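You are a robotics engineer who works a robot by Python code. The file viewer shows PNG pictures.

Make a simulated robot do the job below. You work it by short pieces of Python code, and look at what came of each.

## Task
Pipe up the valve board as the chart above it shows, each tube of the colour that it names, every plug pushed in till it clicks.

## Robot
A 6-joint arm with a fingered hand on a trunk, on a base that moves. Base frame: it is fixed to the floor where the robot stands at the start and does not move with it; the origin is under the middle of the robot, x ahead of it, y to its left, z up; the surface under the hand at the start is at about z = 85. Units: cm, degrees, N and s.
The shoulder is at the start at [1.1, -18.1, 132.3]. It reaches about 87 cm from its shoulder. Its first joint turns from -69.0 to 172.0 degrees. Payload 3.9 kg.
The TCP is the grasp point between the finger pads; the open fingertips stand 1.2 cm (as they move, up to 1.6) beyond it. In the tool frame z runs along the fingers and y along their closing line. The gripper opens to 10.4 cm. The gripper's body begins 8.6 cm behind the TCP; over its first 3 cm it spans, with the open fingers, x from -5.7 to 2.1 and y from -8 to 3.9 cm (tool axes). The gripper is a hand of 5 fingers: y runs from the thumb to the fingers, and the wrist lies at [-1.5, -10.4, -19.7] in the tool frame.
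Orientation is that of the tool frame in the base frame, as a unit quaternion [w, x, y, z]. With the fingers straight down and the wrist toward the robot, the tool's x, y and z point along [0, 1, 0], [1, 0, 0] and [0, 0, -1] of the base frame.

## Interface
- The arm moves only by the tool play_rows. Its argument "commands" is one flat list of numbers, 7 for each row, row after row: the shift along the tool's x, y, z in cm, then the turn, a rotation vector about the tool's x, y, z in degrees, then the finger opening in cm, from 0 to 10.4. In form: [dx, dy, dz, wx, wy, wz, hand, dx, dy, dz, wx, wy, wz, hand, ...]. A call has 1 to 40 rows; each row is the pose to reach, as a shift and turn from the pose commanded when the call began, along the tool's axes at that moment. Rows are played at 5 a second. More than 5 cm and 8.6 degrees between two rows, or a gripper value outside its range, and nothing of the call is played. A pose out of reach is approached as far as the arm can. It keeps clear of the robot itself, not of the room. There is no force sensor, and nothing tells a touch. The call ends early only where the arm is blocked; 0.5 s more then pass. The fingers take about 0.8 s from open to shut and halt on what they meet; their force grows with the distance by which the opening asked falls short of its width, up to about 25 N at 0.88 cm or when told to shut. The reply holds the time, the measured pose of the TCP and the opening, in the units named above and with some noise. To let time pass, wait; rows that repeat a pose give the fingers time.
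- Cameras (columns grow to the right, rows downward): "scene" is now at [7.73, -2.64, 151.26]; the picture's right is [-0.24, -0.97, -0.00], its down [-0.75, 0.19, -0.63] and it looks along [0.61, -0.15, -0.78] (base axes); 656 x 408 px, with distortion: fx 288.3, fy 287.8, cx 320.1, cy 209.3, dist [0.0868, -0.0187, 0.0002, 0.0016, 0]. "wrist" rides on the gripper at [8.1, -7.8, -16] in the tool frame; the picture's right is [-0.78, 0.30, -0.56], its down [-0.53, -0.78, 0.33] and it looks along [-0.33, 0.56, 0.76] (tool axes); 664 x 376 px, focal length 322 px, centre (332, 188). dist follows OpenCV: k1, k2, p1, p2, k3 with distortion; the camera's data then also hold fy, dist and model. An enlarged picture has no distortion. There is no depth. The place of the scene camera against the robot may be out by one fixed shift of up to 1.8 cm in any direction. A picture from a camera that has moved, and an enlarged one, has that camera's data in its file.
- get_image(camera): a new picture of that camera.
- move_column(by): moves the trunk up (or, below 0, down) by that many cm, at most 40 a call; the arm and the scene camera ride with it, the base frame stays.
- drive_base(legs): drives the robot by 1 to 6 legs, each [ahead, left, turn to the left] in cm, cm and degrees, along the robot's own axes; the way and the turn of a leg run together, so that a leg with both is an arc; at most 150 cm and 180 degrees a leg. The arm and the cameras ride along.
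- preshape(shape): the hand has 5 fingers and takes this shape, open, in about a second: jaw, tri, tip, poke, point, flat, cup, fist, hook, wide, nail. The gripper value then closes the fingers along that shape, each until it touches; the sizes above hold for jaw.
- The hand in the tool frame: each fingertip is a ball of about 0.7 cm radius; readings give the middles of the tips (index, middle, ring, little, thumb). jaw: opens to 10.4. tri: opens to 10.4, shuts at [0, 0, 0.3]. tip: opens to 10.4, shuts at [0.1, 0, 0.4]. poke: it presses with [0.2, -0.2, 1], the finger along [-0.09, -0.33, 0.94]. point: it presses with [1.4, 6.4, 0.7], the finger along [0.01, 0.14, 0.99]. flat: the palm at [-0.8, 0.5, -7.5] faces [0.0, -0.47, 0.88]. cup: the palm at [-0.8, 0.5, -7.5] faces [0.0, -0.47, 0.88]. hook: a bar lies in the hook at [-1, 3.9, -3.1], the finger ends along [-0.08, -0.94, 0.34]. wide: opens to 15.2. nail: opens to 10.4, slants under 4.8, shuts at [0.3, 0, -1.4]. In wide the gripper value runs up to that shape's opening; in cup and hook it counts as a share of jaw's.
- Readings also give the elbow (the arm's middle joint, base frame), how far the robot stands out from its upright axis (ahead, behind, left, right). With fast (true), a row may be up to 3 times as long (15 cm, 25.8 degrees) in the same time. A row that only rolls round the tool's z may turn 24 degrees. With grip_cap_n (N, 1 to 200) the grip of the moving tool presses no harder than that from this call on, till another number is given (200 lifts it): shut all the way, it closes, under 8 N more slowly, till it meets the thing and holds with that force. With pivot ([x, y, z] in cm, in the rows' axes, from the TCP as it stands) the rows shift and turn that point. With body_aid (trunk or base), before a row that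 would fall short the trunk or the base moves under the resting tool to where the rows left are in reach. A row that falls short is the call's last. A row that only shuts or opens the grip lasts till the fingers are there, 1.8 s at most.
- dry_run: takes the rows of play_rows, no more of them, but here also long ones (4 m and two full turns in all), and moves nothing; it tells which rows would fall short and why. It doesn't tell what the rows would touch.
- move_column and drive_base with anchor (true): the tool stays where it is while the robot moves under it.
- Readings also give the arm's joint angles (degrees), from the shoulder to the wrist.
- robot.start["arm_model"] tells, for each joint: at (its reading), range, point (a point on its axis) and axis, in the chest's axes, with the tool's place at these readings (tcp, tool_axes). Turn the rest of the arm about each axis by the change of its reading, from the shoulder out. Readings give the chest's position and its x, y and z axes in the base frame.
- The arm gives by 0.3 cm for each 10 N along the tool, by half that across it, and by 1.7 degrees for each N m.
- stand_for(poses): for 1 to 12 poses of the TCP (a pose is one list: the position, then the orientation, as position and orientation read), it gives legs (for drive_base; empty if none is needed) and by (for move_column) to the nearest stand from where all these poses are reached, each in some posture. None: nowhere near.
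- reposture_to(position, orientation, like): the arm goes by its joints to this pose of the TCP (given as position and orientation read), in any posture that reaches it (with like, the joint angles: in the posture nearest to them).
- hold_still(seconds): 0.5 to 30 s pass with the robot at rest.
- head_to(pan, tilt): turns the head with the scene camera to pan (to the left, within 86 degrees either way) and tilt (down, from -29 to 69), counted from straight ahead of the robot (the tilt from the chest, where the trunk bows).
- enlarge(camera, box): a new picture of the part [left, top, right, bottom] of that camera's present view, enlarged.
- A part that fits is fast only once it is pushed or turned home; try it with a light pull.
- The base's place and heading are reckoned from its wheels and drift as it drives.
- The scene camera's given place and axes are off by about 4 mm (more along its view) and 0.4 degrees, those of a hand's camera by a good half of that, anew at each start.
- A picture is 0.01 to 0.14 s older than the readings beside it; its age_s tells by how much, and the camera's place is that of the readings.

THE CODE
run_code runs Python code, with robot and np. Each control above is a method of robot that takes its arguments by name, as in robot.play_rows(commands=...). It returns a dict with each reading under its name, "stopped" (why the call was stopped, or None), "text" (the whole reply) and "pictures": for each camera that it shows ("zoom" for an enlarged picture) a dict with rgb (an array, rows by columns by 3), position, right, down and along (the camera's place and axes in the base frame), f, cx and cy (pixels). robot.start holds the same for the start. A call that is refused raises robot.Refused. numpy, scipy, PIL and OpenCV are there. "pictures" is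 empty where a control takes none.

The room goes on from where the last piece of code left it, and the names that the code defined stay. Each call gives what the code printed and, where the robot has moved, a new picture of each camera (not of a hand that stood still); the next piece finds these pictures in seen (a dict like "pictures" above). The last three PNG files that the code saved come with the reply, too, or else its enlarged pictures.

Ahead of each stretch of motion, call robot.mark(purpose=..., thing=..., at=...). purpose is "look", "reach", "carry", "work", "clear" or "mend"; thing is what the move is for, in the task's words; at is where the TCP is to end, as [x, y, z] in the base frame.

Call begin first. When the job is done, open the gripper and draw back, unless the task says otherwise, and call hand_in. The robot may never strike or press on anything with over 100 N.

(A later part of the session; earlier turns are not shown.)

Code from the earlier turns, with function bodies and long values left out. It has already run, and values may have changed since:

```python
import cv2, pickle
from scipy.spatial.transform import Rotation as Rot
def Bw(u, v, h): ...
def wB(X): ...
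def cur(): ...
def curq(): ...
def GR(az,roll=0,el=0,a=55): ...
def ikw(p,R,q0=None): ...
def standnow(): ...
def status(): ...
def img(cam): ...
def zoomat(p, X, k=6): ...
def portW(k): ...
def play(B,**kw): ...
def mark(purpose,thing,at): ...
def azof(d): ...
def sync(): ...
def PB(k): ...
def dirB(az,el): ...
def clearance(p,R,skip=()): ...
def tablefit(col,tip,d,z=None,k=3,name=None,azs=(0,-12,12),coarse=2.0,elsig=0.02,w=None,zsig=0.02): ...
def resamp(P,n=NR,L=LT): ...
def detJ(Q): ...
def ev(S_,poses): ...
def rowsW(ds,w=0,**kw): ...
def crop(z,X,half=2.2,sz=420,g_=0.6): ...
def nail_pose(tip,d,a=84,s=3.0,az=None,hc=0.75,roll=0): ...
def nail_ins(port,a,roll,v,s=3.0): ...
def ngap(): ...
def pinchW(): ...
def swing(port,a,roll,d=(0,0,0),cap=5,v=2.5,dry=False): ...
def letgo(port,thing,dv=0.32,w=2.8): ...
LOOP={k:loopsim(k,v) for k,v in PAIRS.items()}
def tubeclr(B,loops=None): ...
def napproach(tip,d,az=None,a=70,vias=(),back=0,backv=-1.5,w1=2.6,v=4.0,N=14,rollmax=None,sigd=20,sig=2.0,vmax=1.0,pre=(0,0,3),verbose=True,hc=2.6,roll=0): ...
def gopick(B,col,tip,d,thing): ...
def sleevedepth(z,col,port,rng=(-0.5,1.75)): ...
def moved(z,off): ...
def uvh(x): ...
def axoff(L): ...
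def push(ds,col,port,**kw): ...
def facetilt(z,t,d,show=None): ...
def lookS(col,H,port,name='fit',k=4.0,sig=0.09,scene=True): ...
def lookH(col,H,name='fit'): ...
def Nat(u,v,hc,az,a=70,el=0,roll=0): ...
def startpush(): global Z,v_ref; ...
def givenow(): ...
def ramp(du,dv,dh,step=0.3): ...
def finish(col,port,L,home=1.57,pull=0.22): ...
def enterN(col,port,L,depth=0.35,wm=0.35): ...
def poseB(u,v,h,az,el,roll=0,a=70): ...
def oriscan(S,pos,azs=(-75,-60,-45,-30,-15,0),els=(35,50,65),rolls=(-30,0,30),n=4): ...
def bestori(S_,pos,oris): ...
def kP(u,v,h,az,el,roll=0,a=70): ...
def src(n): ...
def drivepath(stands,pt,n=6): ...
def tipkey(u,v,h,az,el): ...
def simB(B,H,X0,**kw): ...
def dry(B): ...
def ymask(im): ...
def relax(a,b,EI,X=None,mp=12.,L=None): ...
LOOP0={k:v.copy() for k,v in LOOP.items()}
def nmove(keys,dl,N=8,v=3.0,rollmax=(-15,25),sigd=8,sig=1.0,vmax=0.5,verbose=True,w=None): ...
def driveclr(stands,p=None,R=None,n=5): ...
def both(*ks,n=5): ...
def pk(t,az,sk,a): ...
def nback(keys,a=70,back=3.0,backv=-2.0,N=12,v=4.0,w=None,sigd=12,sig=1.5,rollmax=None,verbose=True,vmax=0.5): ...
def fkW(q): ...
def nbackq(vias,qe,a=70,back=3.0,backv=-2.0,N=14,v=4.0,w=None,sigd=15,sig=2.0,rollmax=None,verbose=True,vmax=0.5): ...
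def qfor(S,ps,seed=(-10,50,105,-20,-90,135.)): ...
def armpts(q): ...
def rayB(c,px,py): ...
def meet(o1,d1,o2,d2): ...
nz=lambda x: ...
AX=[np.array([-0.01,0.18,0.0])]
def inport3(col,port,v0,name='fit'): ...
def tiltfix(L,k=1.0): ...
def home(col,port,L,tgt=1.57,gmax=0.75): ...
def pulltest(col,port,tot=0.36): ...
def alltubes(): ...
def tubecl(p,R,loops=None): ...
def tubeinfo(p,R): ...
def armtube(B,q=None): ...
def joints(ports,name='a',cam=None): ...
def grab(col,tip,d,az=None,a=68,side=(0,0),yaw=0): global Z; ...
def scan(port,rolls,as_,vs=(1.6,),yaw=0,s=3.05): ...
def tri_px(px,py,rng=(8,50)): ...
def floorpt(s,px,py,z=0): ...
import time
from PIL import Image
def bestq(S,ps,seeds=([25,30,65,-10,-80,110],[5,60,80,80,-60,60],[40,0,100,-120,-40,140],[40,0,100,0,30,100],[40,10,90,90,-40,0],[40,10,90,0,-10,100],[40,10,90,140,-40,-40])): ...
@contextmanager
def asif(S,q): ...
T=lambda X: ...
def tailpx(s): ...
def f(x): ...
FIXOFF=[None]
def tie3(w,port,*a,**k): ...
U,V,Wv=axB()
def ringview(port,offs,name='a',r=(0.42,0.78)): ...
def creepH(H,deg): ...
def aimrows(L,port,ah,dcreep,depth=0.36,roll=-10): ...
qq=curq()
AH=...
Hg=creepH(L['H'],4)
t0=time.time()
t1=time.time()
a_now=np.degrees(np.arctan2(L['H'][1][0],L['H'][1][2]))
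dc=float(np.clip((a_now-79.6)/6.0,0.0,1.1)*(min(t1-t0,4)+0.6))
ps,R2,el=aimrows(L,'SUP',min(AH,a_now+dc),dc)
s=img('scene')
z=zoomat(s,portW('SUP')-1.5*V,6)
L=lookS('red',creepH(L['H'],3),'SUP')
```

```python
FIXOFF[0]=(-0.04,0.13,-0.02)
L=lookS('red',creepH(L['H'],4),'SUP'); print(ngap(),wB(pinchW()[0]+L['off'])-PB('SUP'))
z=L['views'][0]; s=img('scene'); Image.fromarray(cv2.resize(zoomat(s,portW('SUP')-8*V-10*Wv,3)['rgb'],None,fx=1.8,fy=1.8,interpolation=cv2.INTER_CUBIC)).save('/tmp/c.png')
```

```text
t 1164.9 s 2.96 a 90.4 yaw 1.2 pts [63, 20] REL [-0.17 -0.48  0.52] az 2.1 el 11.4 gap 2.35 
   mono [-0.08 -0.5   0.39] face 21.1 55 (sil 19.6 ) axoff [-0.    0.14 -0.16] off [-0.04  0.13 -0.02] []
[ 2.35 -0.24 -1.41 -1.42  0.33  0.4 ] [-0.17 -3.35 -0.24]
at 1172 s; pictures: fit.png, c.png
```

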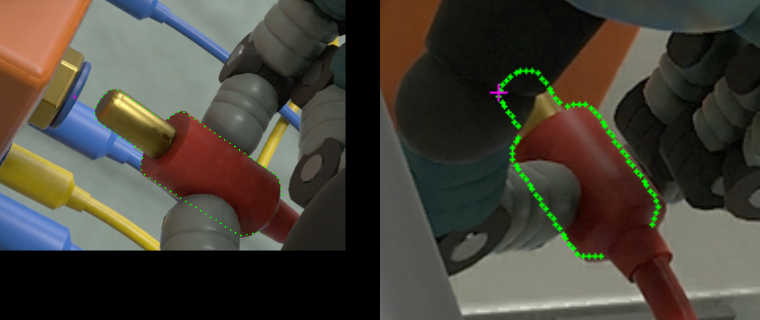

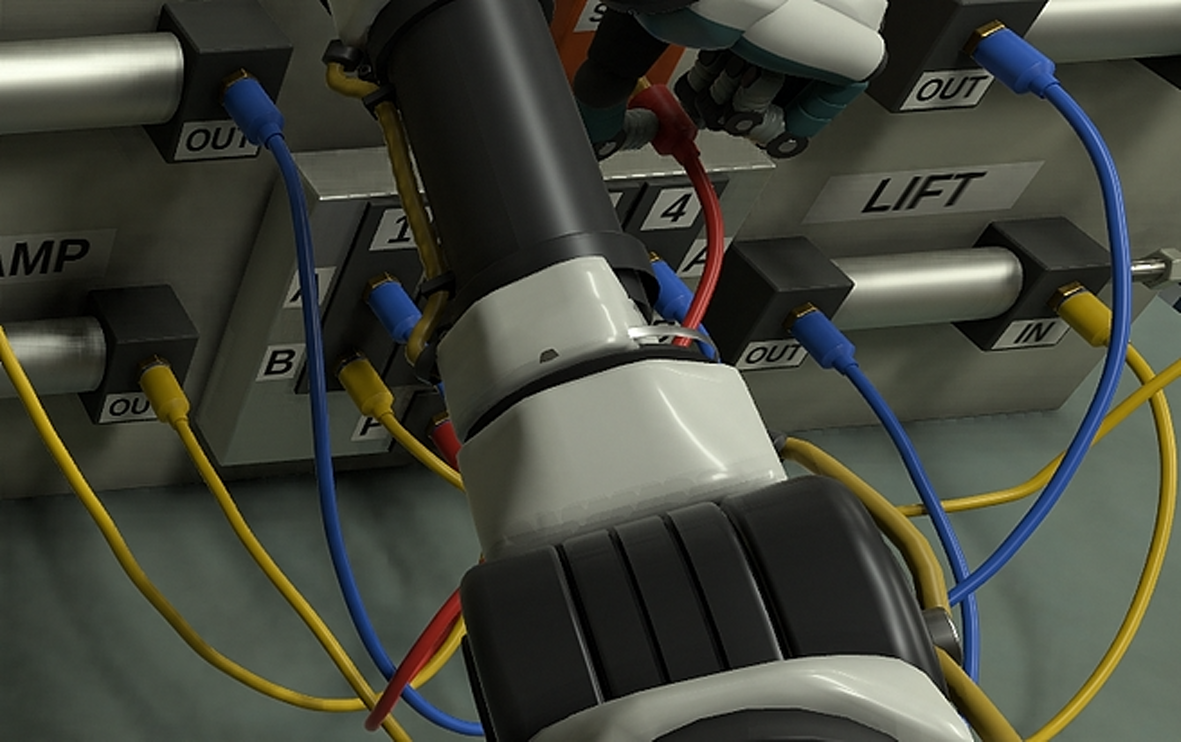

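```python
L=lookS('red',creepH(L['H'],2.5),'SUP',scene=False,name=None)
p,R=cur(); Hp=creepH(L['H'],2.2); rel=wB(p+L['off']+R@Hp[0])-PB('SUP'); print('predicted tip',rel)
if L['good'][0]>35 and abs(azof(L['d']))<7:
    e=np.array([-0.28,0,0.96]); seq=[(-0.34,-0.24),(-0.05,-0.22),(0.14,-0.14),(0.22,0.0),(0.28,0.13),(0.33,0.24)]
    mark('mend','red plug into SUPPLY',p+0.8*V-0.3*Wv)
    ds=[tuple(np.array([0,v_,0])+s_*e-rel) for v_,s_ in seq]; startpush(); v=push(ds,'red','SUP',grip_cap_n=22)
    ringview('SUP',[L['off']],name='b',r=())
```

```text
t 1164.9 s 2.97 a 92.5 yaw 1.8 pts [59] REL [-0.03 -0.48  0.51] az 2.0 el 13.5 gap 2.35 
   mono [-0.03 -0.48  0.51] face 22.6 50 (sil 21.4 ) axoff [-0.01  0.24 -0.02] off [-0.04  0.13 -0.02] []
predicted tip [-0.05 -0.51  0.62]
t 1177.8 depth (0.38, 0.5) off [-0.04  0.13 -0.02] 0 cmd 0.84 moved 0.64 pinch [-0.18 -2.69 -0.75] [ 2.39 -0.22 -1.36 -1.42  0.37  0.4 ]
[-10.31   1.71  13.64]
at 1178 s; pictures: scene, wrist, a.png, b.png
```

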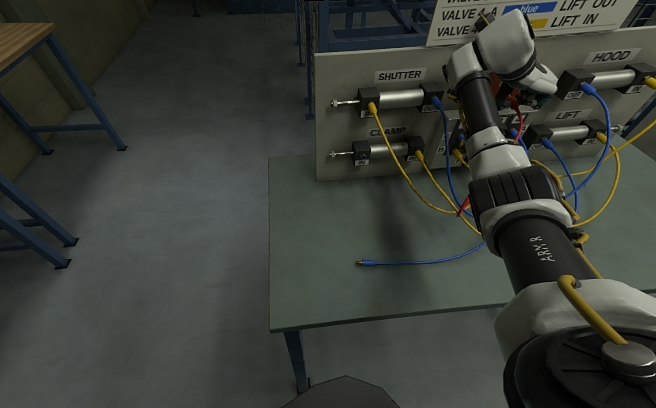

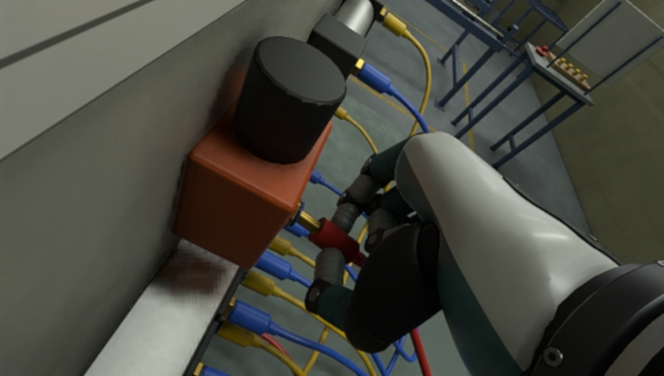

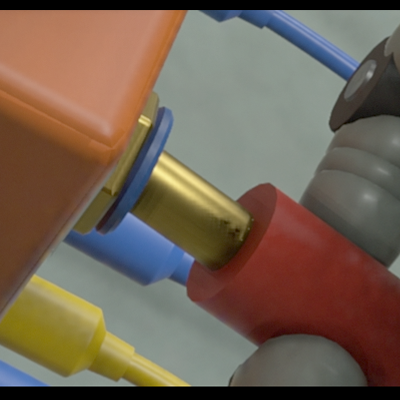

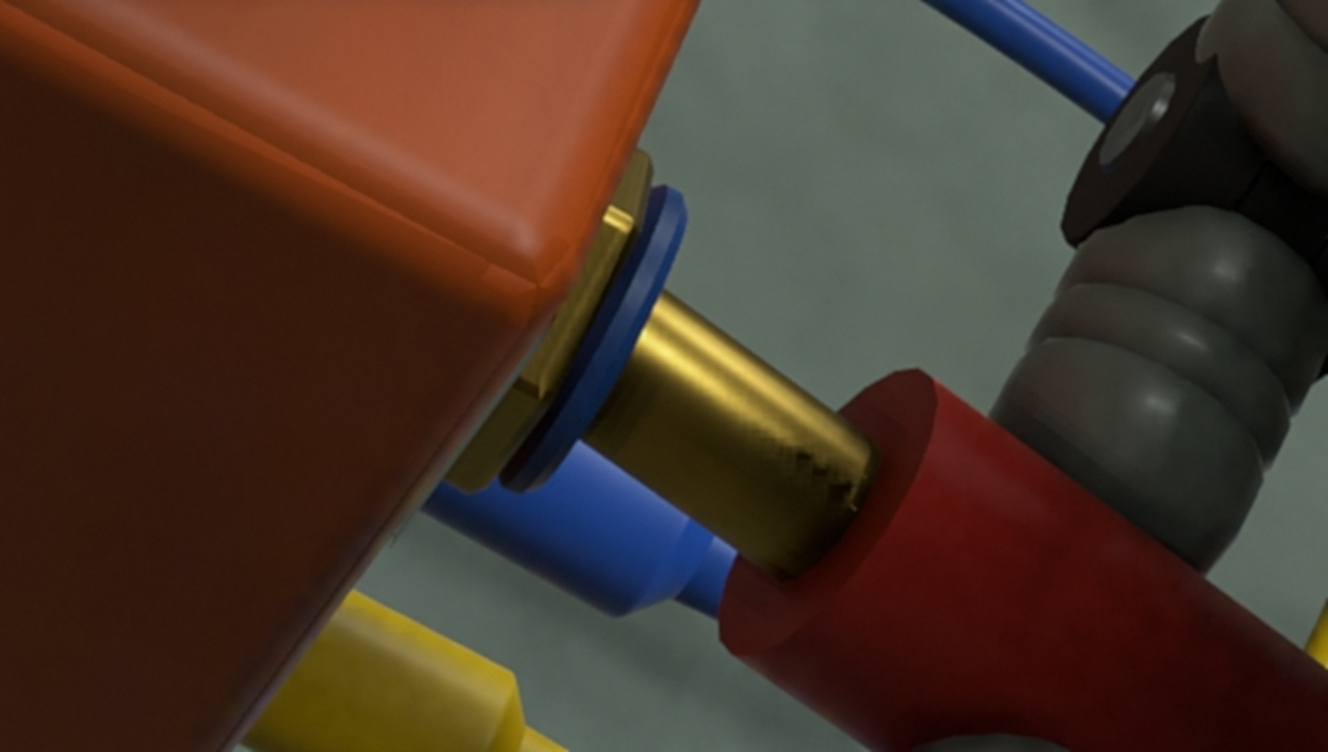

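```python
mark('work','red plug into SUPPLY',cur()[0]+0.25*V+0.6*Wv)
swing('SUP',74,-10,d=(0.08,0.27,0.62),cap=10,v=0.9)
AX[0]=np.array([0,0.16,0.0])
startpush(); L=inport3('red','SUP',0.5); print(wB(pinchW()[0]+L['off'])-PB('SUP'),ngap())
ringview('SUP',[L['off'],np.zeros(3)],name='b',r=(0.78,))
```

```text
{'margin': 26.7, 'maxstep': 1.8, 'arm_clear': 30.6, 'q': array([ 44.,  49.,  57., -10., -88.,  84.])} (1.3, 'chart', 'cam')
3 rows; err uvh [0.14 0.09 0.08] ang 0.3 w 0.85 tcp [ 0.56 -2.43 25.67]
   depth 0.38 az 0.9 el -2.5 a 71.6 pts 41 face 5.0 72 fit 5.2 axis at pinch [ 0.11 -2.6   0.02]
[-0.05 -2.6  -0.01] [ 2.25 -0.16 -1.36 -1.59  0.37  0.12]
[-10.23   0.66  14.68]
at 1179 s; pictures: scene, wrist, fit.png, b.png
```

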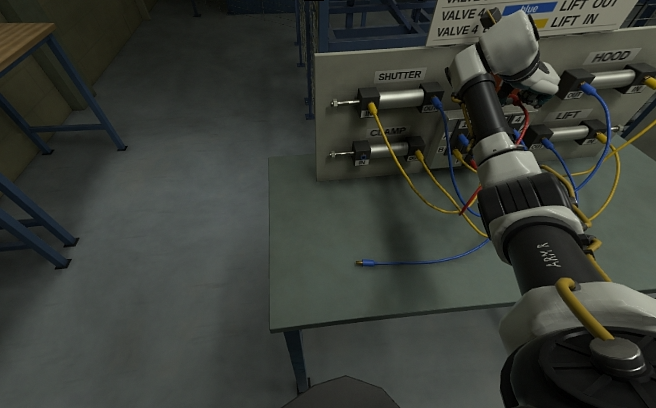

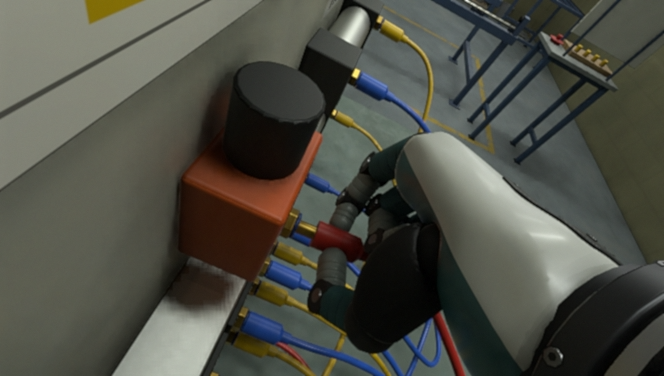

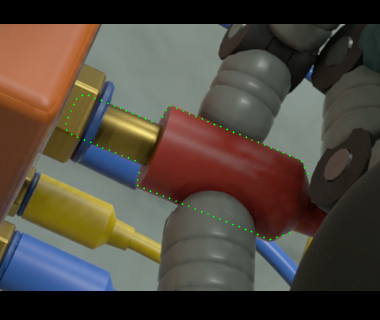

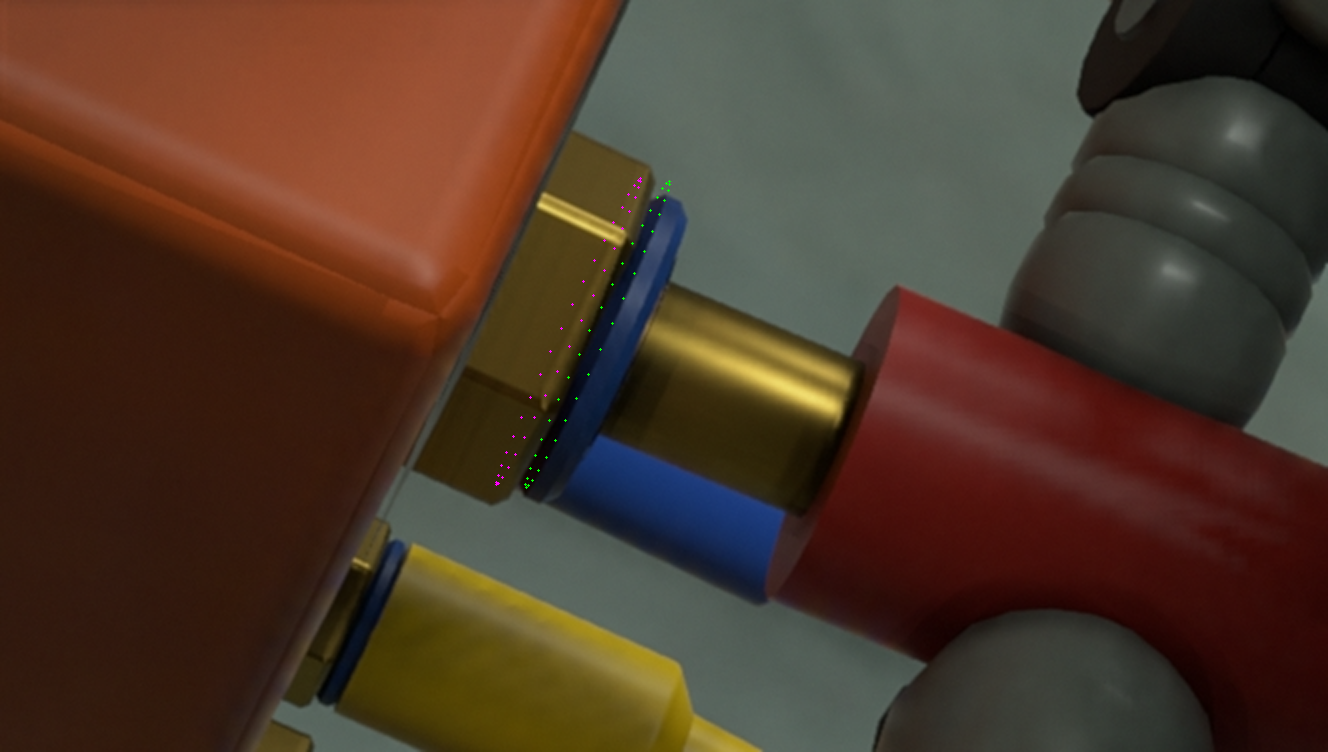

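```python
FIXOFF[0]=(0.0,0.23,0.01)
L=inport3('red','SUP',0.5)
mark('work','red plug into SUPPLY',cur()[0]+1.2*V)
L,ok=home('red','SUP',L); print(ok); joints(['SUP','HOOD_OUT','HOOD_IN','LIFT_IN','LIFT_OUT','4A','4B','3A'],name='j0')
```

```text
depth 0.48 az 1.0 el -2.6 a 71.5 pts 44 face 5.0 72 fit 5.2 axis at pinch [ 0.15 -2.5   0.05]
t 1179.5 depth (1.02, 0.62) off [-0.    0.23  0.01] 0 cmd 0.62 moved 0.64 pinch [-0.03 -1.88 -0.  ] [ 2.17 -0.2  -1.38 -1.59  0.34  0.12]
   depth 1.07 az 0.4 el -1.7 a 72.1 pts 44 face 5.5 71 fit 5.7 axis at pinch [ 0.13 -1.87  0.02]
   give -0.02 s 2.94
t 1180.9 depth (1.54, 0.76) off [-0.    0.23  0.01] 0 cmd 1.84 moved 1.39 pinch [ 0.11 -1.12  0.02] [ 2.16 -0.15 -1.36 -1.61  0.3   0.17]
   depth 1.54 az 3.7 el -2.6 a 71.8 pts 22 face 7.5 72 fit 7.6 axis at pinch [ 0.27 -1.12  0.06]
   give 0.45 s 2.67
True
camera at [-10.1   2.1  41.7]
at 1181 s; pictures: scene, wrist, a.png, fit.png, j0.png
```

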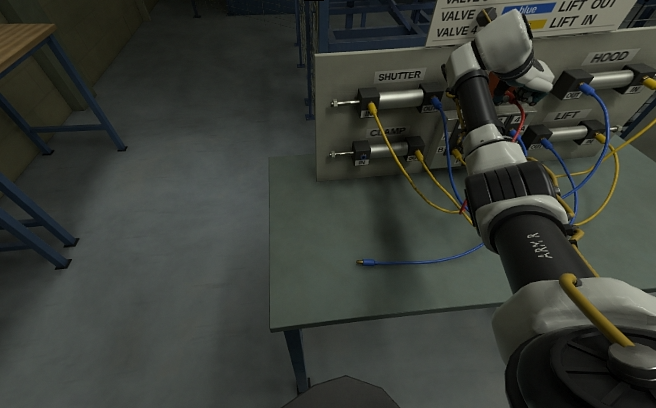

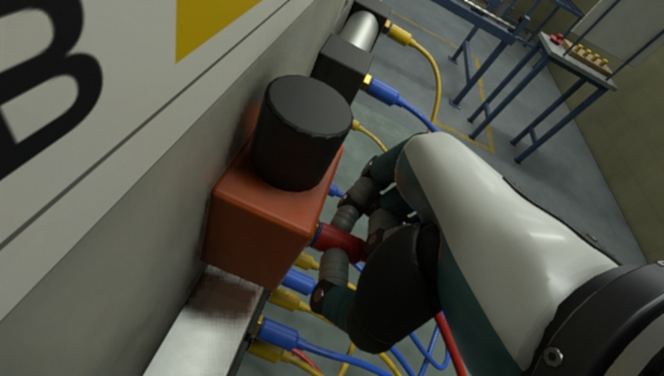

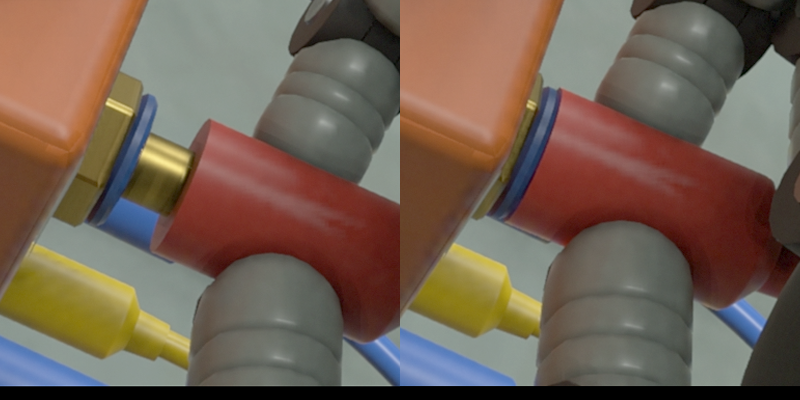

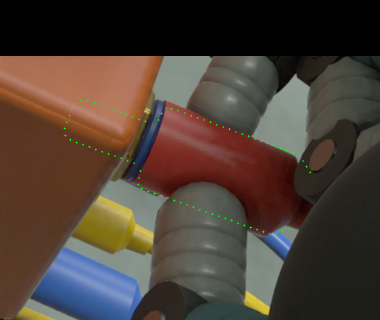

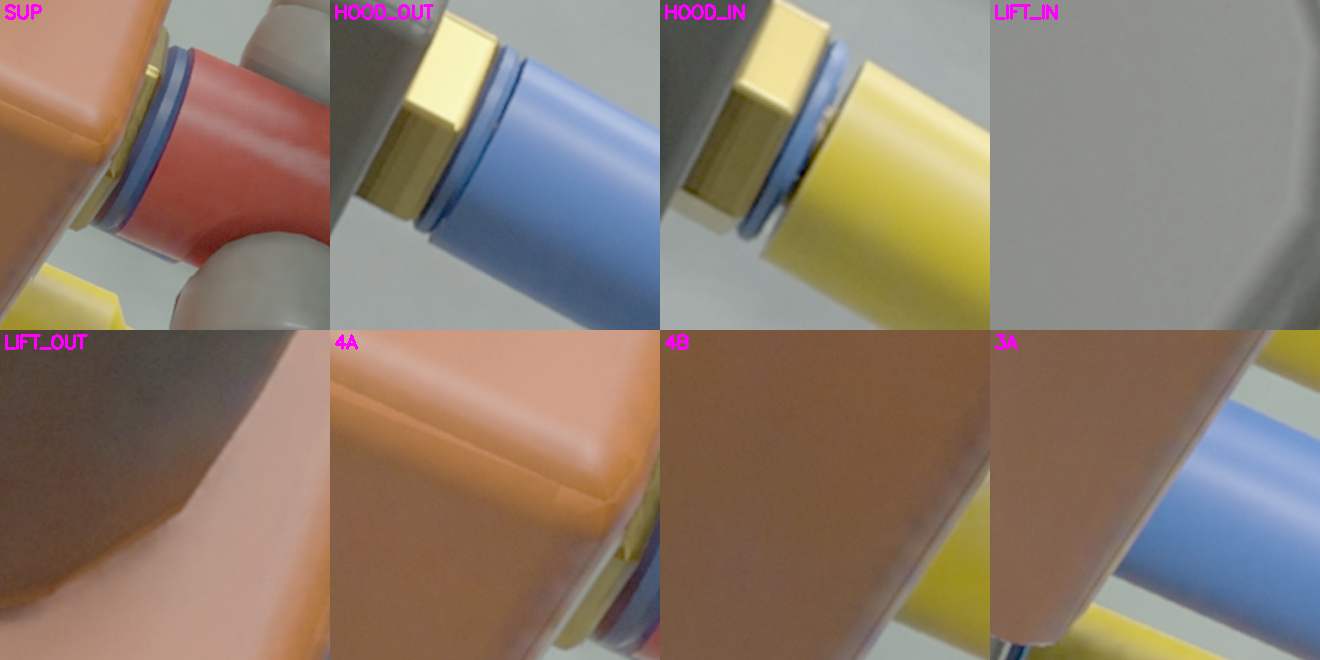

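```python
mark('work','red plug in SUPPLY, light pull',cur()[0]-0.4*V)
print(ngap()); g_=givenow()+0.42; v=push(ramp(0,-g_,0,step=0.42),'red','SUP',grip_cap_n=20); print('pull give',round(givenow(),2))
joints(['SUP','1A','1B','2A','2B','P','3A','3B'],name='j1')
```

```text
[ 2.16 -0.15 -1.36 -1.61  0.3   0.17]
t 1182.0 depth (1.53, 0.88) off [-0.    0.23  0.01] 0 cmd 0.97 moved 1.21 pinch [-0.05 -1.28  0.04] [ 2.23 -0.22 -1.4  -1.6   0.25  0.27]
pull give -0.24
camera at [-10.2   1.8  41.7]
at 1182 s; pictures: scene, wrist, a.png, j1.png
```

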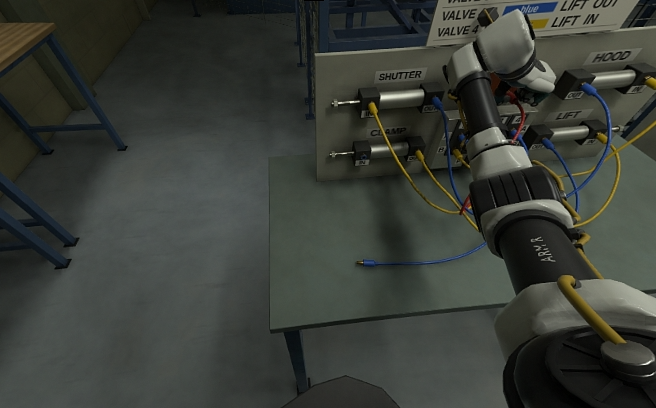

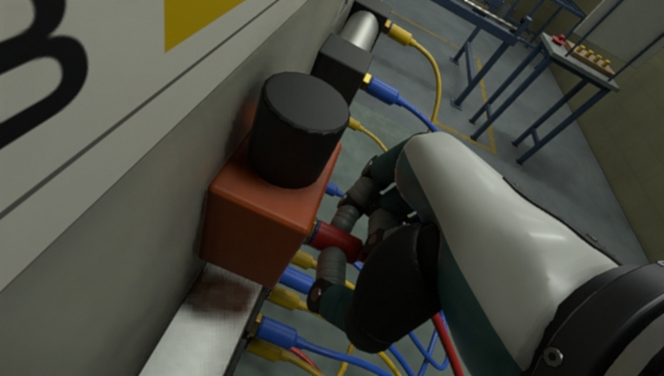

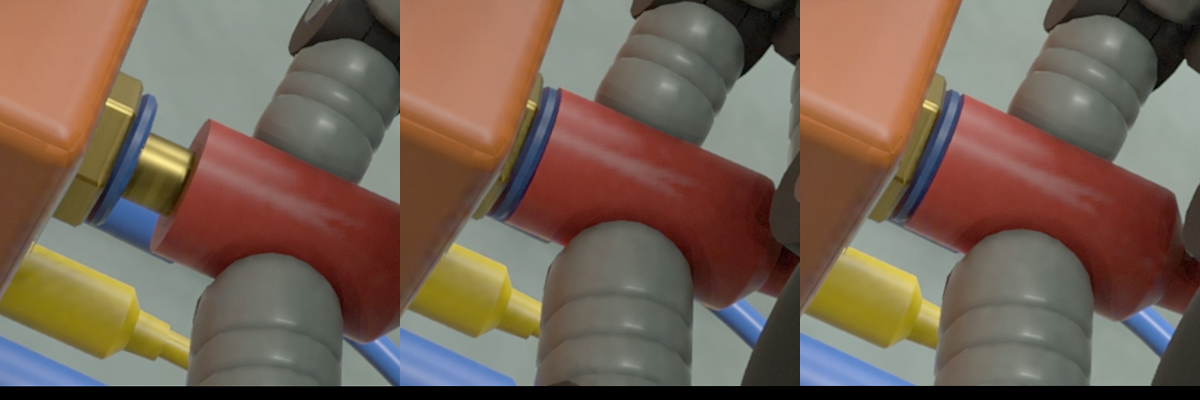

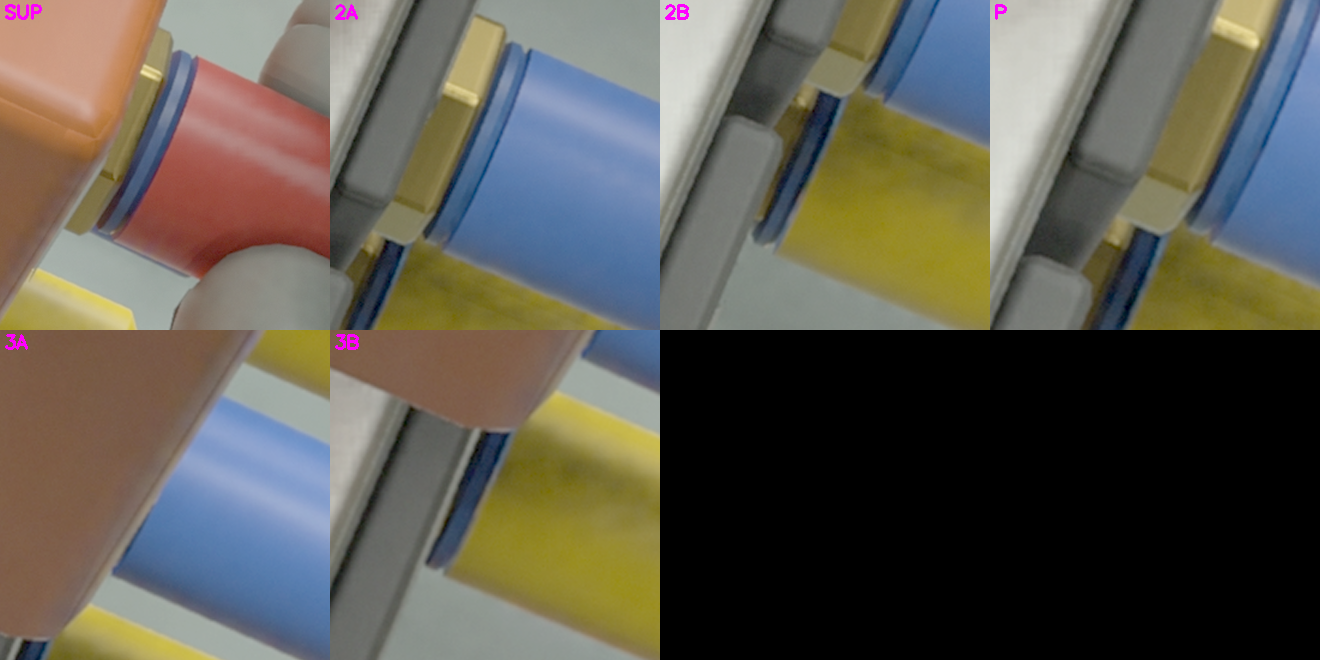

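```python
letgo('SUP','red tube in SUPPLY',dv=0.3,w=2.5); FIXOFF[0]=None
Xr=resamp([(0,1.6,7.2),(0,-3,7.2),(-2,-8,6.5),(-8,-14,5.5),(-14,-19,6),(-13,-22,11),(-7,-20,19),(-2,-14,25),(0,-6,27),(0,1.6,27.07)]); LOOP['P']=Xr; LOOP0['P']=Xr.copy()
tip,d,sc=tablefit('blue',Bw(-38.9,-25.2,0.75),dirB(83,0),k=6,w=img('scene'),name='fit')
B=napproach(tip,d,az=azof(d),a=64,vias=[kP(-8,-11,35,3,10,-20,70),kP(-30,-16,33,22,15,-15,68),kP(-42,-21,21,58,0,0,66),kP(-38,-25,10,78,0,0,65)],back=3,backv=-1.6,w1=2.5,hc=2.8,pre=(0,0,2),N=24,vmax=2.5,sigd=12,sig=1.0,rollmax=(-30,25))
print(dry(B)); print(tubeclr(B)); print(armtube(B)); print([clearance(b[:3],Rot.from_quat(b[3:7]).as_matrix(),skip=('table','portSUP'))[0] for b in B[:12]])
```

```text
plug [-38.57 -25.26   0.77] az 80.2 el 0.5 score 0.95
[-0. -3. 29.] az -1 el -10 roll -10 [ 43.  51.  63.  -8. -93.  83.] det -0.76
[-4. -7. 31.] az -6 el -3 roll -24 [  29.   51.   82.  -19. -101.   92.] det -0.72
[-8. -9. 33.] az -4 el 8 roll -32 [  19.   51.   97.  -28. -104.  100.] det -0.59
[-14. -11.  33.] az 2 el 15 roll -32 [  13.   46.  108.  -35. -103.  103.] det -0.54
[-20. -13.  33.] az 9 el 18 roll -31 [  11.   38.  116.  -42. -101.  101.] det -0.51
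[-25. -14.  32.] az 17 el 21 roll -30 [  9.  27. 123. -48. -93.  96.] det -0.48
[-30. -16.  31.] az 26 el 23 roll -30 [  5.  16. 127. -54. -82.  92.] det -0.45
[-35. -17.  27.] az 34 el 21 roll -31 [ -1.   6. 128. -57. -69.  90.] det -0.41
[-39. -18.  23.] az 45 el 20 roll -32 [-10.   1. 128. -55. -55.  88.] det -0.34
[-41. -20.  19.] az 57 el 17 roll -31 [-18.   3. 128. -48. -43.  86.] det -0.25
[-40. -22.  13.] az 65 el 10 roll -28 [-26.  13. 128. -37. -41.  84.] det -0.22
[-39. -24.   8.] az 73 el 5 roll -16 [-32.  29. 128. -17. -42.  84.] det -0.21
[-36. -26.   3.] az 80 el 0 roll 0 [-37.  51. 126.   7. -42.  86.] det -0.17
25 {'margin': 11.5, 'maxstep': 9.9, 'arm_clear': 18.5, 'q': array([-34.,  44., 123.,   9., -43.,  77.])} (5.2, 'portSUP', 4) tubes 5.4
would fall short: row 15, 16 (row 15: the arm would meet the robot's body; short by 1.1 cm and 2.0 degrees; another posture of the arm reaches the last pose; with body_aid the robot looks for a place 
[1.7, 3.0, 3.6, 5.4, 7.8, 7.2, 6.2, 6.9, 8.5, 8.2, 8.0, 8.3, 7.9, 7.6, 8.1, 9.4, 10.1, 10.3, 10.3, 10.5, 10.1, 9.8, 9.5, 9.9, 10.2]
[8.8, 10.7, 10.6, 10.8, 10.8, 10.2, 10.7, 12.6, 15.1, 17.8, 20.5, 22.8, 24.4, 25.8, 26.5, 26.4, 26.0, 25.1, 23.7, 22.1, 20.2, 18.6, 17.4, 16.7, 16.5]
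[(1.4, 'chart', 'cam'), (2.9, 'chart', 'cam'), (4.5, 'chart', 'cam'), (6.8, 'chart', 'cam'), (7.8, 'portSHUT_OUT', 1), (7.2, 'portSHUT_OUT', 1), (7.2, 'portSHUT_OUT', 1), (8.7, 'portSHUT_OUT', 1), (10.4, 'portSHUT_OUT', 0), (11.6, 'portSHUT_IN', 1), (11.9, 'portSHUT_IN', 0), (12.5, 'portSHUT_IN', 0)]
at 1183 s; pictures: scene, wrist, fit.png
```

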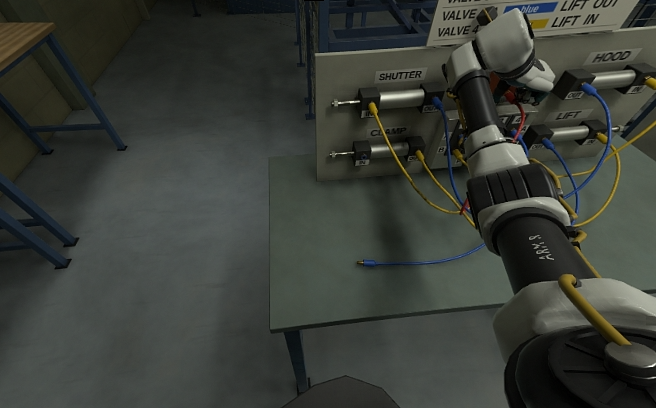

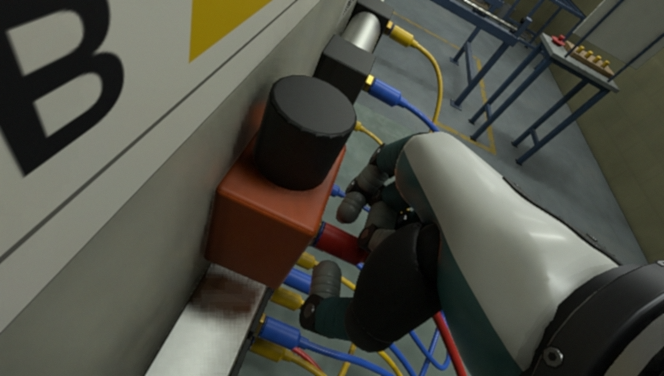

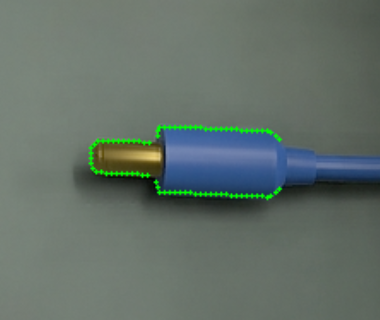

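```python
S=standnow(); t=wB(tip)[:2]
for z in (129.3,132,134.8):
    Sz=(*S[:3],z); print('z',z,'CL',{r:[int(ev([Sz],[(wB(nail_ins('CLAMP_IN',a,r,v)[0]),0,r,0,a) for v in (-4,2.3)])[0].min()) for a in (68,73)] for r in (-40,-33,-27)})
    for sk in (-12,0,8):
        for a in (64,70):
            o=[]
            for hc in (0.6,2.8,7):
                ps=(wB(nail_pose(tip,d,a=a,az=80+sk,hc=hc)[0]),80+sk,0,0,a); m,q=bestq(Sz,ps); o.append((round(m),round(float(detJ(q[None])[0][0]),2)))
            print('   ',sk,a,o,q.round(0))
```

```text
z 129.3 CL {-40: [12, 9], -33: [12, 15], -27: [13, 15]}
    -12 64 [(24, -0.41), (20, -0.35), (6, -0.21)] [-33.  43. 130.   3. -57.  90.]
    -12 70 [(24, -0.47), (20, -0.4), (12, -0.27)] [-27.  37. 131.   3. -67.  79.]
    0 64 [(20, -0.35), (12, -0.27), (-8, -0.07)] [-42.  62. 127.   4. -40. 100.]
    0 70 [(24, -0.4), (17, -0.32), (0, -0.15)] [-34.  53. 130.  10. -53.  82.]
    8 64 [(17, -0.32), (8, -0.23), (-50, -0.0)] [-48.  74. 122.  -2. -28. 111.]
    8 70 [(21, -0.36), (13, -0.28), (-10, -0.05)] [-41.  66. 127.  10. -41.  90.]
z 132 CL {-40: [8, -50], -33: [12, 9], -27: [12, 14]}
    -12 64 [(29, -0.48), (25, -0.42), (15, -0.3)] [-31.  36. 126.   2. -54.  83.]
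    -12 70 [(29, -0.54), (25, -0.48), (17, -0.36)] [-26.  31. 127.   1. -64.  75.]
    0 64 [(28, -0.43), (21, -0.36), (7, -0.22)] [-35.  48. 124.  10. -43.  81.]
    0 70 [(28, -0.48), (25, -0.41), (12, -0.27)] [-31.  43. 126.  10. -53.  72.]
    8 64 [(25, -0.4), (18, -0.33), (2, -0.17)] [-38.  55. 123.  16. -35.  77.]
    8 70 [(29, -0.45), (23, -0.38), (7, -0.22)] [-33.  50. 125.  16. -46.  69.]
z 134.8 CL {-40: [-52, -59], -33: [8, -50], -27: [12, 8]}
    -12 64 [(29, -0.53), (31, -0.49), (23, -0.39)] [-29.  31. 121.   0. -51.  79.]
    -12 70 [(27, -0.6), (29, -0.55), (22, -0.44)] [-26.  27. 122.  -1. -60.  72.]
    0 64 [(27, -0.49), (29, -0.44), (17, -0.32)] [-32.  40. 120.  12. -42.  71.]
    0 70 [(33, -0.55), (30, -0.49), (22, -0.37)] [-29.  36. 122.  10. -52.  65.]
    8 64 [(25, -0.48), (26, -0.42), (13, -0.28)] [-33.  46. 119.  20. -37.  64.]
    8 70 [(32, -0.53), (30, -0.47), (18, -0.33)] [-30.  42. 121.  17. -46.  60.]
at 1183 s; pictures: none, as the robot has not moved
```

```python
for vias in ([kP(-3,-13,33,0,0,-10,70),kP(-14,-24,26,15,0,-15,68),kP(-27,-28,13,48,0,-5,66)],[kP(-4,-12,34,0,5,-15,70),kP(-18,-22,28,15,5,-20,68),kP(-31,-26,14,50,0,-10,66)]):
    B=napproach(tip,d,az=71,a=66,vias=vias,back=3,backv=-1.6,w1=2.5,hc=2.6,pre=(0.5,-0.3,2),N=20,vmax=2.5,sigd=14,sig=1.0,rollmax=(-30,25))
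    print(dry(B)); print(tubeclr(B)); print(min(armtube(B)))
    if dry(B)=='ok' and min(tubeclr(B)[3:])>3.5: break
```

```text
[-0. -3. 29.] az -1 el -8 roll -10 [ 43.  51.  63.  -8. -93.  83.] det -0.76
[-1. -9. 30.] az 3 el -22 roll -25 [  29.   55.   80.  -13. -101.   69.] det -0.64
[ -4. -13.  31.] az 4 el -40 roll -34 [  13.   58.   94.  -19. -103.   55.] det -0.46
[ -8. -16.  28.] az 0 el -53 roll -33 [  -2.   57.  107.  -28. -103.   45.] det -0.36
[-12. -20.  26.] az 0 el -56 roll -32 [ -12.   53.  117.  -36. -103.   42.] det -0.31
[-16. -23.  23.] az 14 el -50 roll -34 [ -15.   44.  124.  -41. -103.   47.] det -0.31
[-20. -25.  19.] az 23 el -36 roll -34 [ -15.   32.  128.  -43. -102.   58.] det -0.36
[-23. -26.  15.] az 27 el -23 roll -31 [-17.  22. 128. -46. -95.  69.] det -0.42
[-27. -26.  10.] az 37 el -16 roll -25 [-23.  18. 129. -42. -83.  78.] det -0.41
[-31. -25.   6.] az 54 el -9 roll -14 [-29.  25. 129. -25. -68.  82.] det -0.33
[-35. -26.   3.] az 71 el 0 roll 0 [-34.  41. 128.   2. -54.  85.] det -0.25
29 {'margin': 11.5, 'maxstep': 8.3, 'arm_clear': 18.6, 'q': array([-30.,  34., 124.,   2., -53.,  77.])} (3.7, 'portSUP', 4) tubes 3.5
ok
[1.7, 3.0, 3.0, 3.5, 4.2, 4.7, 5.2, 5.5, 5.7, 5.9, 3.8, 3.9, 6.3, 8.1, 8.0, 7.8, 7.7, 7.5, 7.4, 7.3, 6.9, 6.8, 6.8, 7.5, 8.6, 9.6, 9.9, 10.4, 10.7]
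8.8
[-0. -3. 29.] az -1 el -8 roll -10 [ 43.  51.  63.  -8. -93.  83.] det -0.76
[-2. -8. 31.] az 3 el -20 roll -25 [  30.   55.   81.  -13. -101.   71.] det -0.64
[ -5. -11.  32.] az 7 el -34 roll -34 [  17.   57.   95.  -18. -104.   58.] det -0.47
[-10. -15.  30.] az 10 el -48 roll -34 [   5.   55.  108.  -24. -103.   46.] det -0.36
[-14. -18.  28.] az 15 el -50 roll -34 [  -3.   50.  119.  -32. -103.   41.] det -0.32
[-19. -21.  25.] az 23 el -40 roll -35 [  -4.   39.  126.  -39. -104.   46.] det -0.33
[-23. -23.  21.] az 25 el -26 roll -34 [  -5.   26.  128.  -44. -102.   57.] det -0.4
[-26. -24.  17.] az 27 el -15 roll -30 [ -9.  16. 128. -49. -94.  68.] det -0.45
[-30. -24.  13.] az 37 el -9 roll -25 [-17.  13. 129. -44. -81.  76.] det -0.43
[-33. -24.   7.] az 54 el -5 roll -16 [-26.  22. 129. -26. -67.  81.] det -0.34
[-35. -26.   3.] az 71 el 0 roll 0 [-34.  41. 128.   2. -54.  85.] det -0.25
27 {'margin': 11.4, 'maxstep': 9.0, 'arm_clear': 18.6, 'q': array([-30.,  34., 124.,   2., -53.,  77.])} (4.3, 'portSUP', 4) tubes 4.3
ok
[1.7, 3.0, 3.3, 4.3, 5.4, 6.3, 7.0, 7.5, 8.0, 6.4, 6.1, 7.8, 7.6, 7.7, 7.8, 7.8, 7.4, 6.2, 5.8, 6.1, 6.4, 7.3, 8.5, 9.6, 9.9, 10.4, 10.7]
8.8
at 1183 s; pictures: scene, wrist
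```

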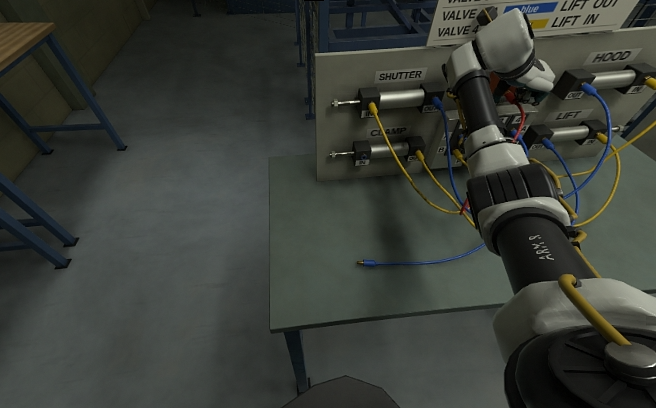

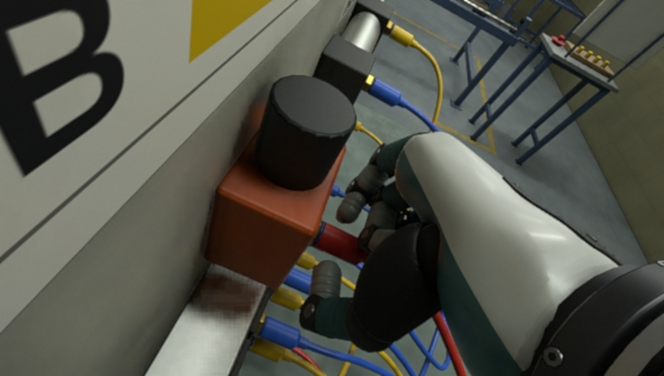

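```python
Bkeep=B.copy()
B=napproach(tip,d,az=71,a=66,vias=[kP(-7,-10,34,0,5,-20,70),kP(-22,-17,31,10,8,-28,68),kP(-31,-24,16,38,-2,-22,66)],back=3,backv=-1.6,w1=2.5,hc=2.6,pre=(0.5,-0.3,2),N=20,vmax=2.5,sigd=7,sig=1.0,rollmax=(-32,25))
print(dry(B)); print(tubeclr(B)); print(min(armtube(B)))
```

```text
[-0. -3. 29.] az -1 el -8 roll -10 [ 43.  51.  63.  -8. -93.  83.] det -0.76
[-4. -7. 31.] az -4 el -3 roll -25 [  29.   52.   83.  -18. -100.   90.] det -0.71
[-8. -9. 32.] az -1 el 5 roll -34 [  18.   51.   97.  -27. -103.   96.] det -0.58
[-14. -12.  31.] az 5 el 10 roll -35 [  10.   46.  108.  -34. -104.   99.] det -0.52
[-19. -15.  30.] az 10 el 12 roll -34 [   7.   39.  118.  -40. -103.   97.] det -0.46
[-23. -17.  28.] az 15 el 11 roll -33 [   2.   31.  124.  -46. -100.   92.] det -0.43
[-26. -20.  23.] az 22 el 6 roll -33 [ -5.  22. 127. -49. -92.  88.] det -0.44
[-28. -21.  18.] az 30 el 2 roll -32 [-13.  17. 128. -50. -82.  86.] det -0.42
[-31. -23.  13.] az 42 el -1 roll -27 [-21.  17. 129. -43. -71.  86.] det -0.37
[-33. -24.   8.] az 57 el -2 roll -16 [-29.  26. 129. -25. -62.  86.] det -0.3
[-35. -26.   3.] az 71 el 0 roll 0 [-34.  41. 128.   2. -54.  85.] det -0.25
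22 {'margin': 11.4, 'maxstep': 9.7, 'arm_clear': 18.6, 'q': array([-30.,  34., 124.,   2., -53.,  77.])} (5.4, 'portSUP', 4) tubes 4.9
ok
[1.7, 3.0, 3.6, 5.5, 7.8, 5.9, 5.0, 6.2, 7.9, 7.3, 6.7, 6.3, 5.6, 4.9, 5.5, 5.9, 6.8, 8.2, 9.4, 9.8, 10.4, 10.7]
8.8
at 1183 s; pictures: scene, wrist
```

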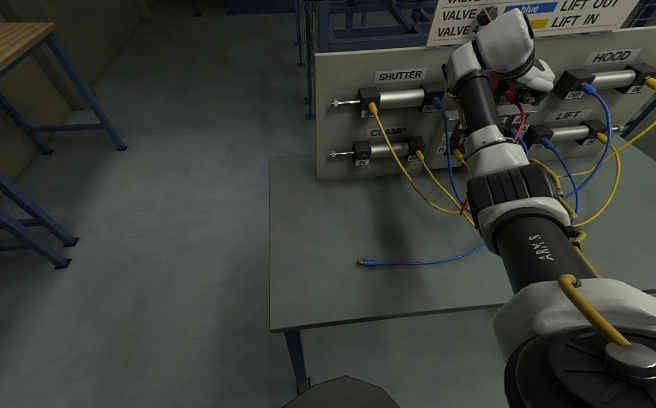

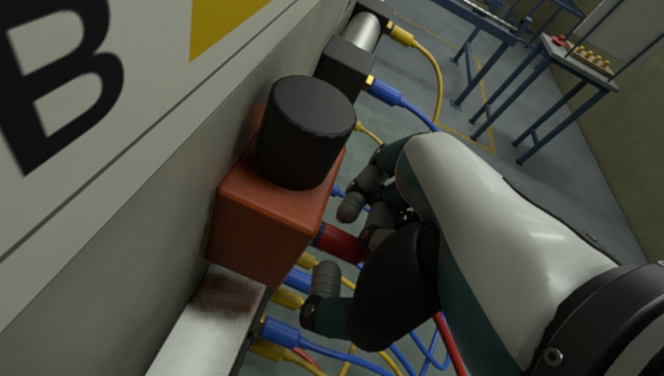

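```python
tip,d,sc=gopick(B,'blue',tip,d,'free plug of the blue 3 A tube'); status()
w=img('scene'); Image.fromarray(cv2.resize(zoomat(w,Bw(-4,-10,14),2.6)['rgb'],None,fx=2,fy=2,interpolation=cv2.INTER_CUBIC)).save('/tmp/c.png')
```

```text
22 rows; err uvh [ 0.04  0.07 -0.22] ang 0.15 w 2.51 tcp [-35.9  -25.52   0.97]
plug [-38.48 -25.38   0.77] az 81.4 el 0.1 score 0.75
t 1189.1 tcp B [-35.91 -25.52   0.92] q [-29.2  32.5 124.1   1.9 -54.2  75.8] w 2.51 stand [-53.51 -70.88  22.48 129.38]
at 1189 s; pictures: scene, wrist, fit.png, c.png
```

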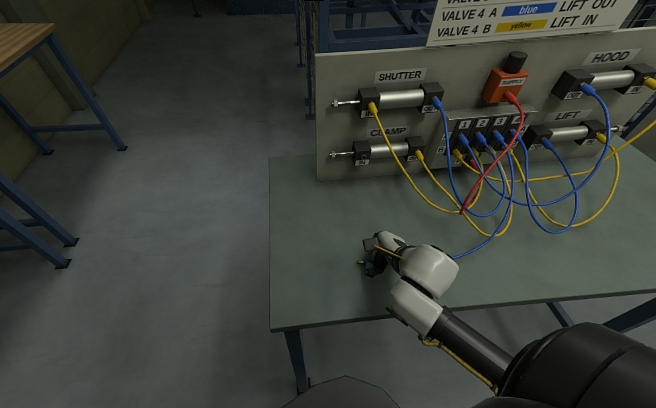

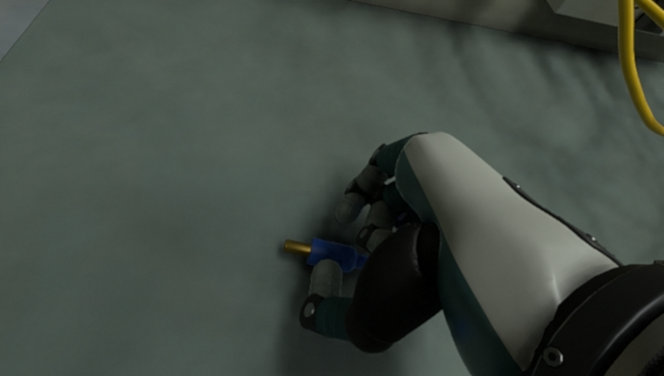

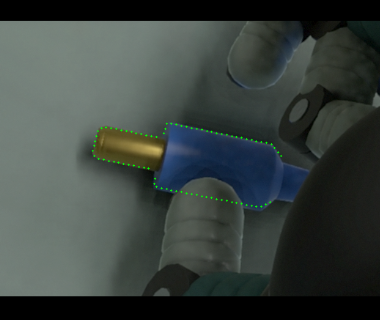

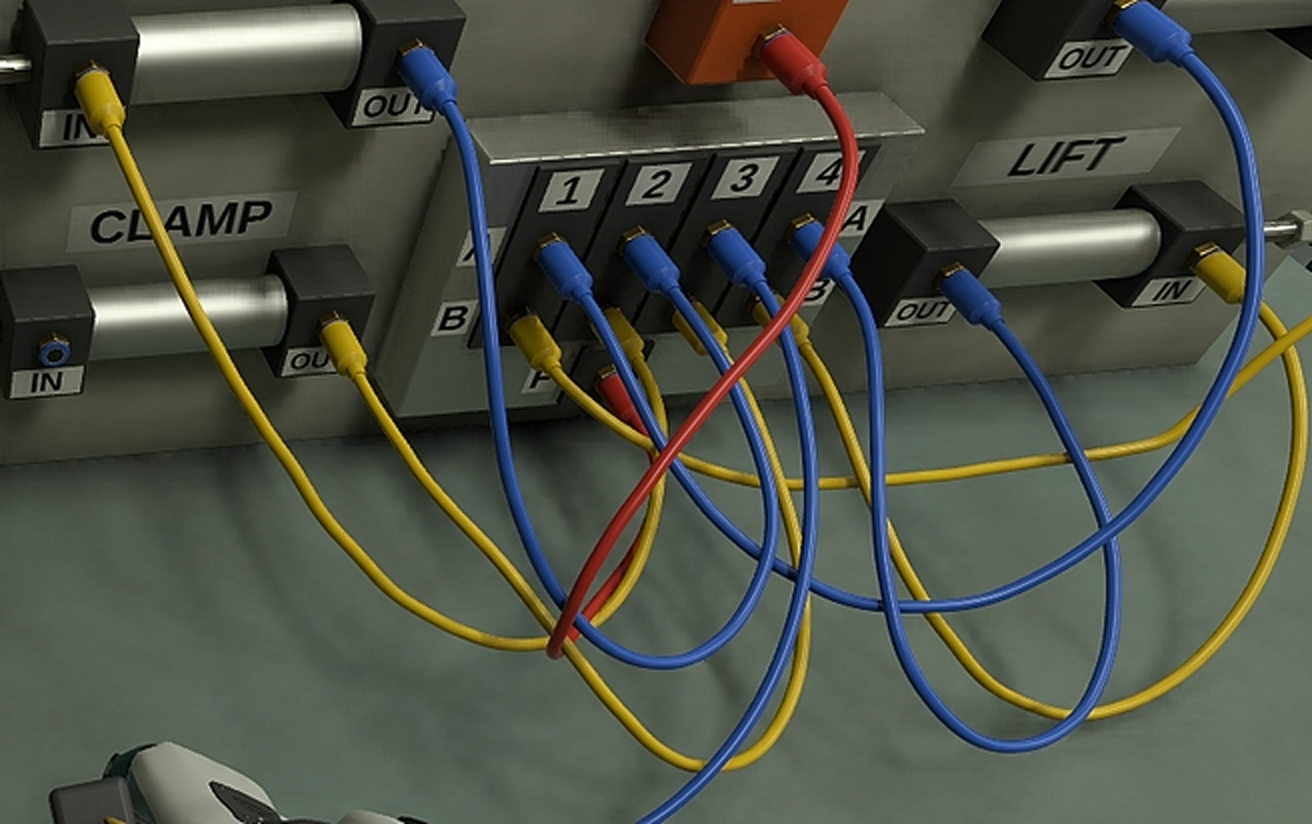

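```python
mark('reach','free plug of the blue 3 A tube',cur()[0]-[0,0,1.8])
H=grab('blue',tip,d,az=73,a=65,yaw=-6); status()
```

```text
1191.5 [ 2.7  -0.19 -1.28 -1.55  0.33  0.26] 1.0 hc 0.62
1192.2 [ 2.63 -0.16 -1.28 -1.47  0.33  0.35] 0.87 hc 0.61
1193.5 [ 2.63 -0.16 -1.28 -1.47  0.33  0.35] 0.86 hc 2.61
t 1193.5 s 3.03 a 64.7 yaw -5.3 pts 57 face 0.1 73 gap 2.63
t 1193.5 tcp B [-36.02 -25.72   1.21] q [-31.2  36.  124.4   3.6 -51.   78. ] w 0.86 stand [-53.51 -70.88  22.48 129.38]
at 1194 s; pictures: scene, wrist, a.png, fit.png
```

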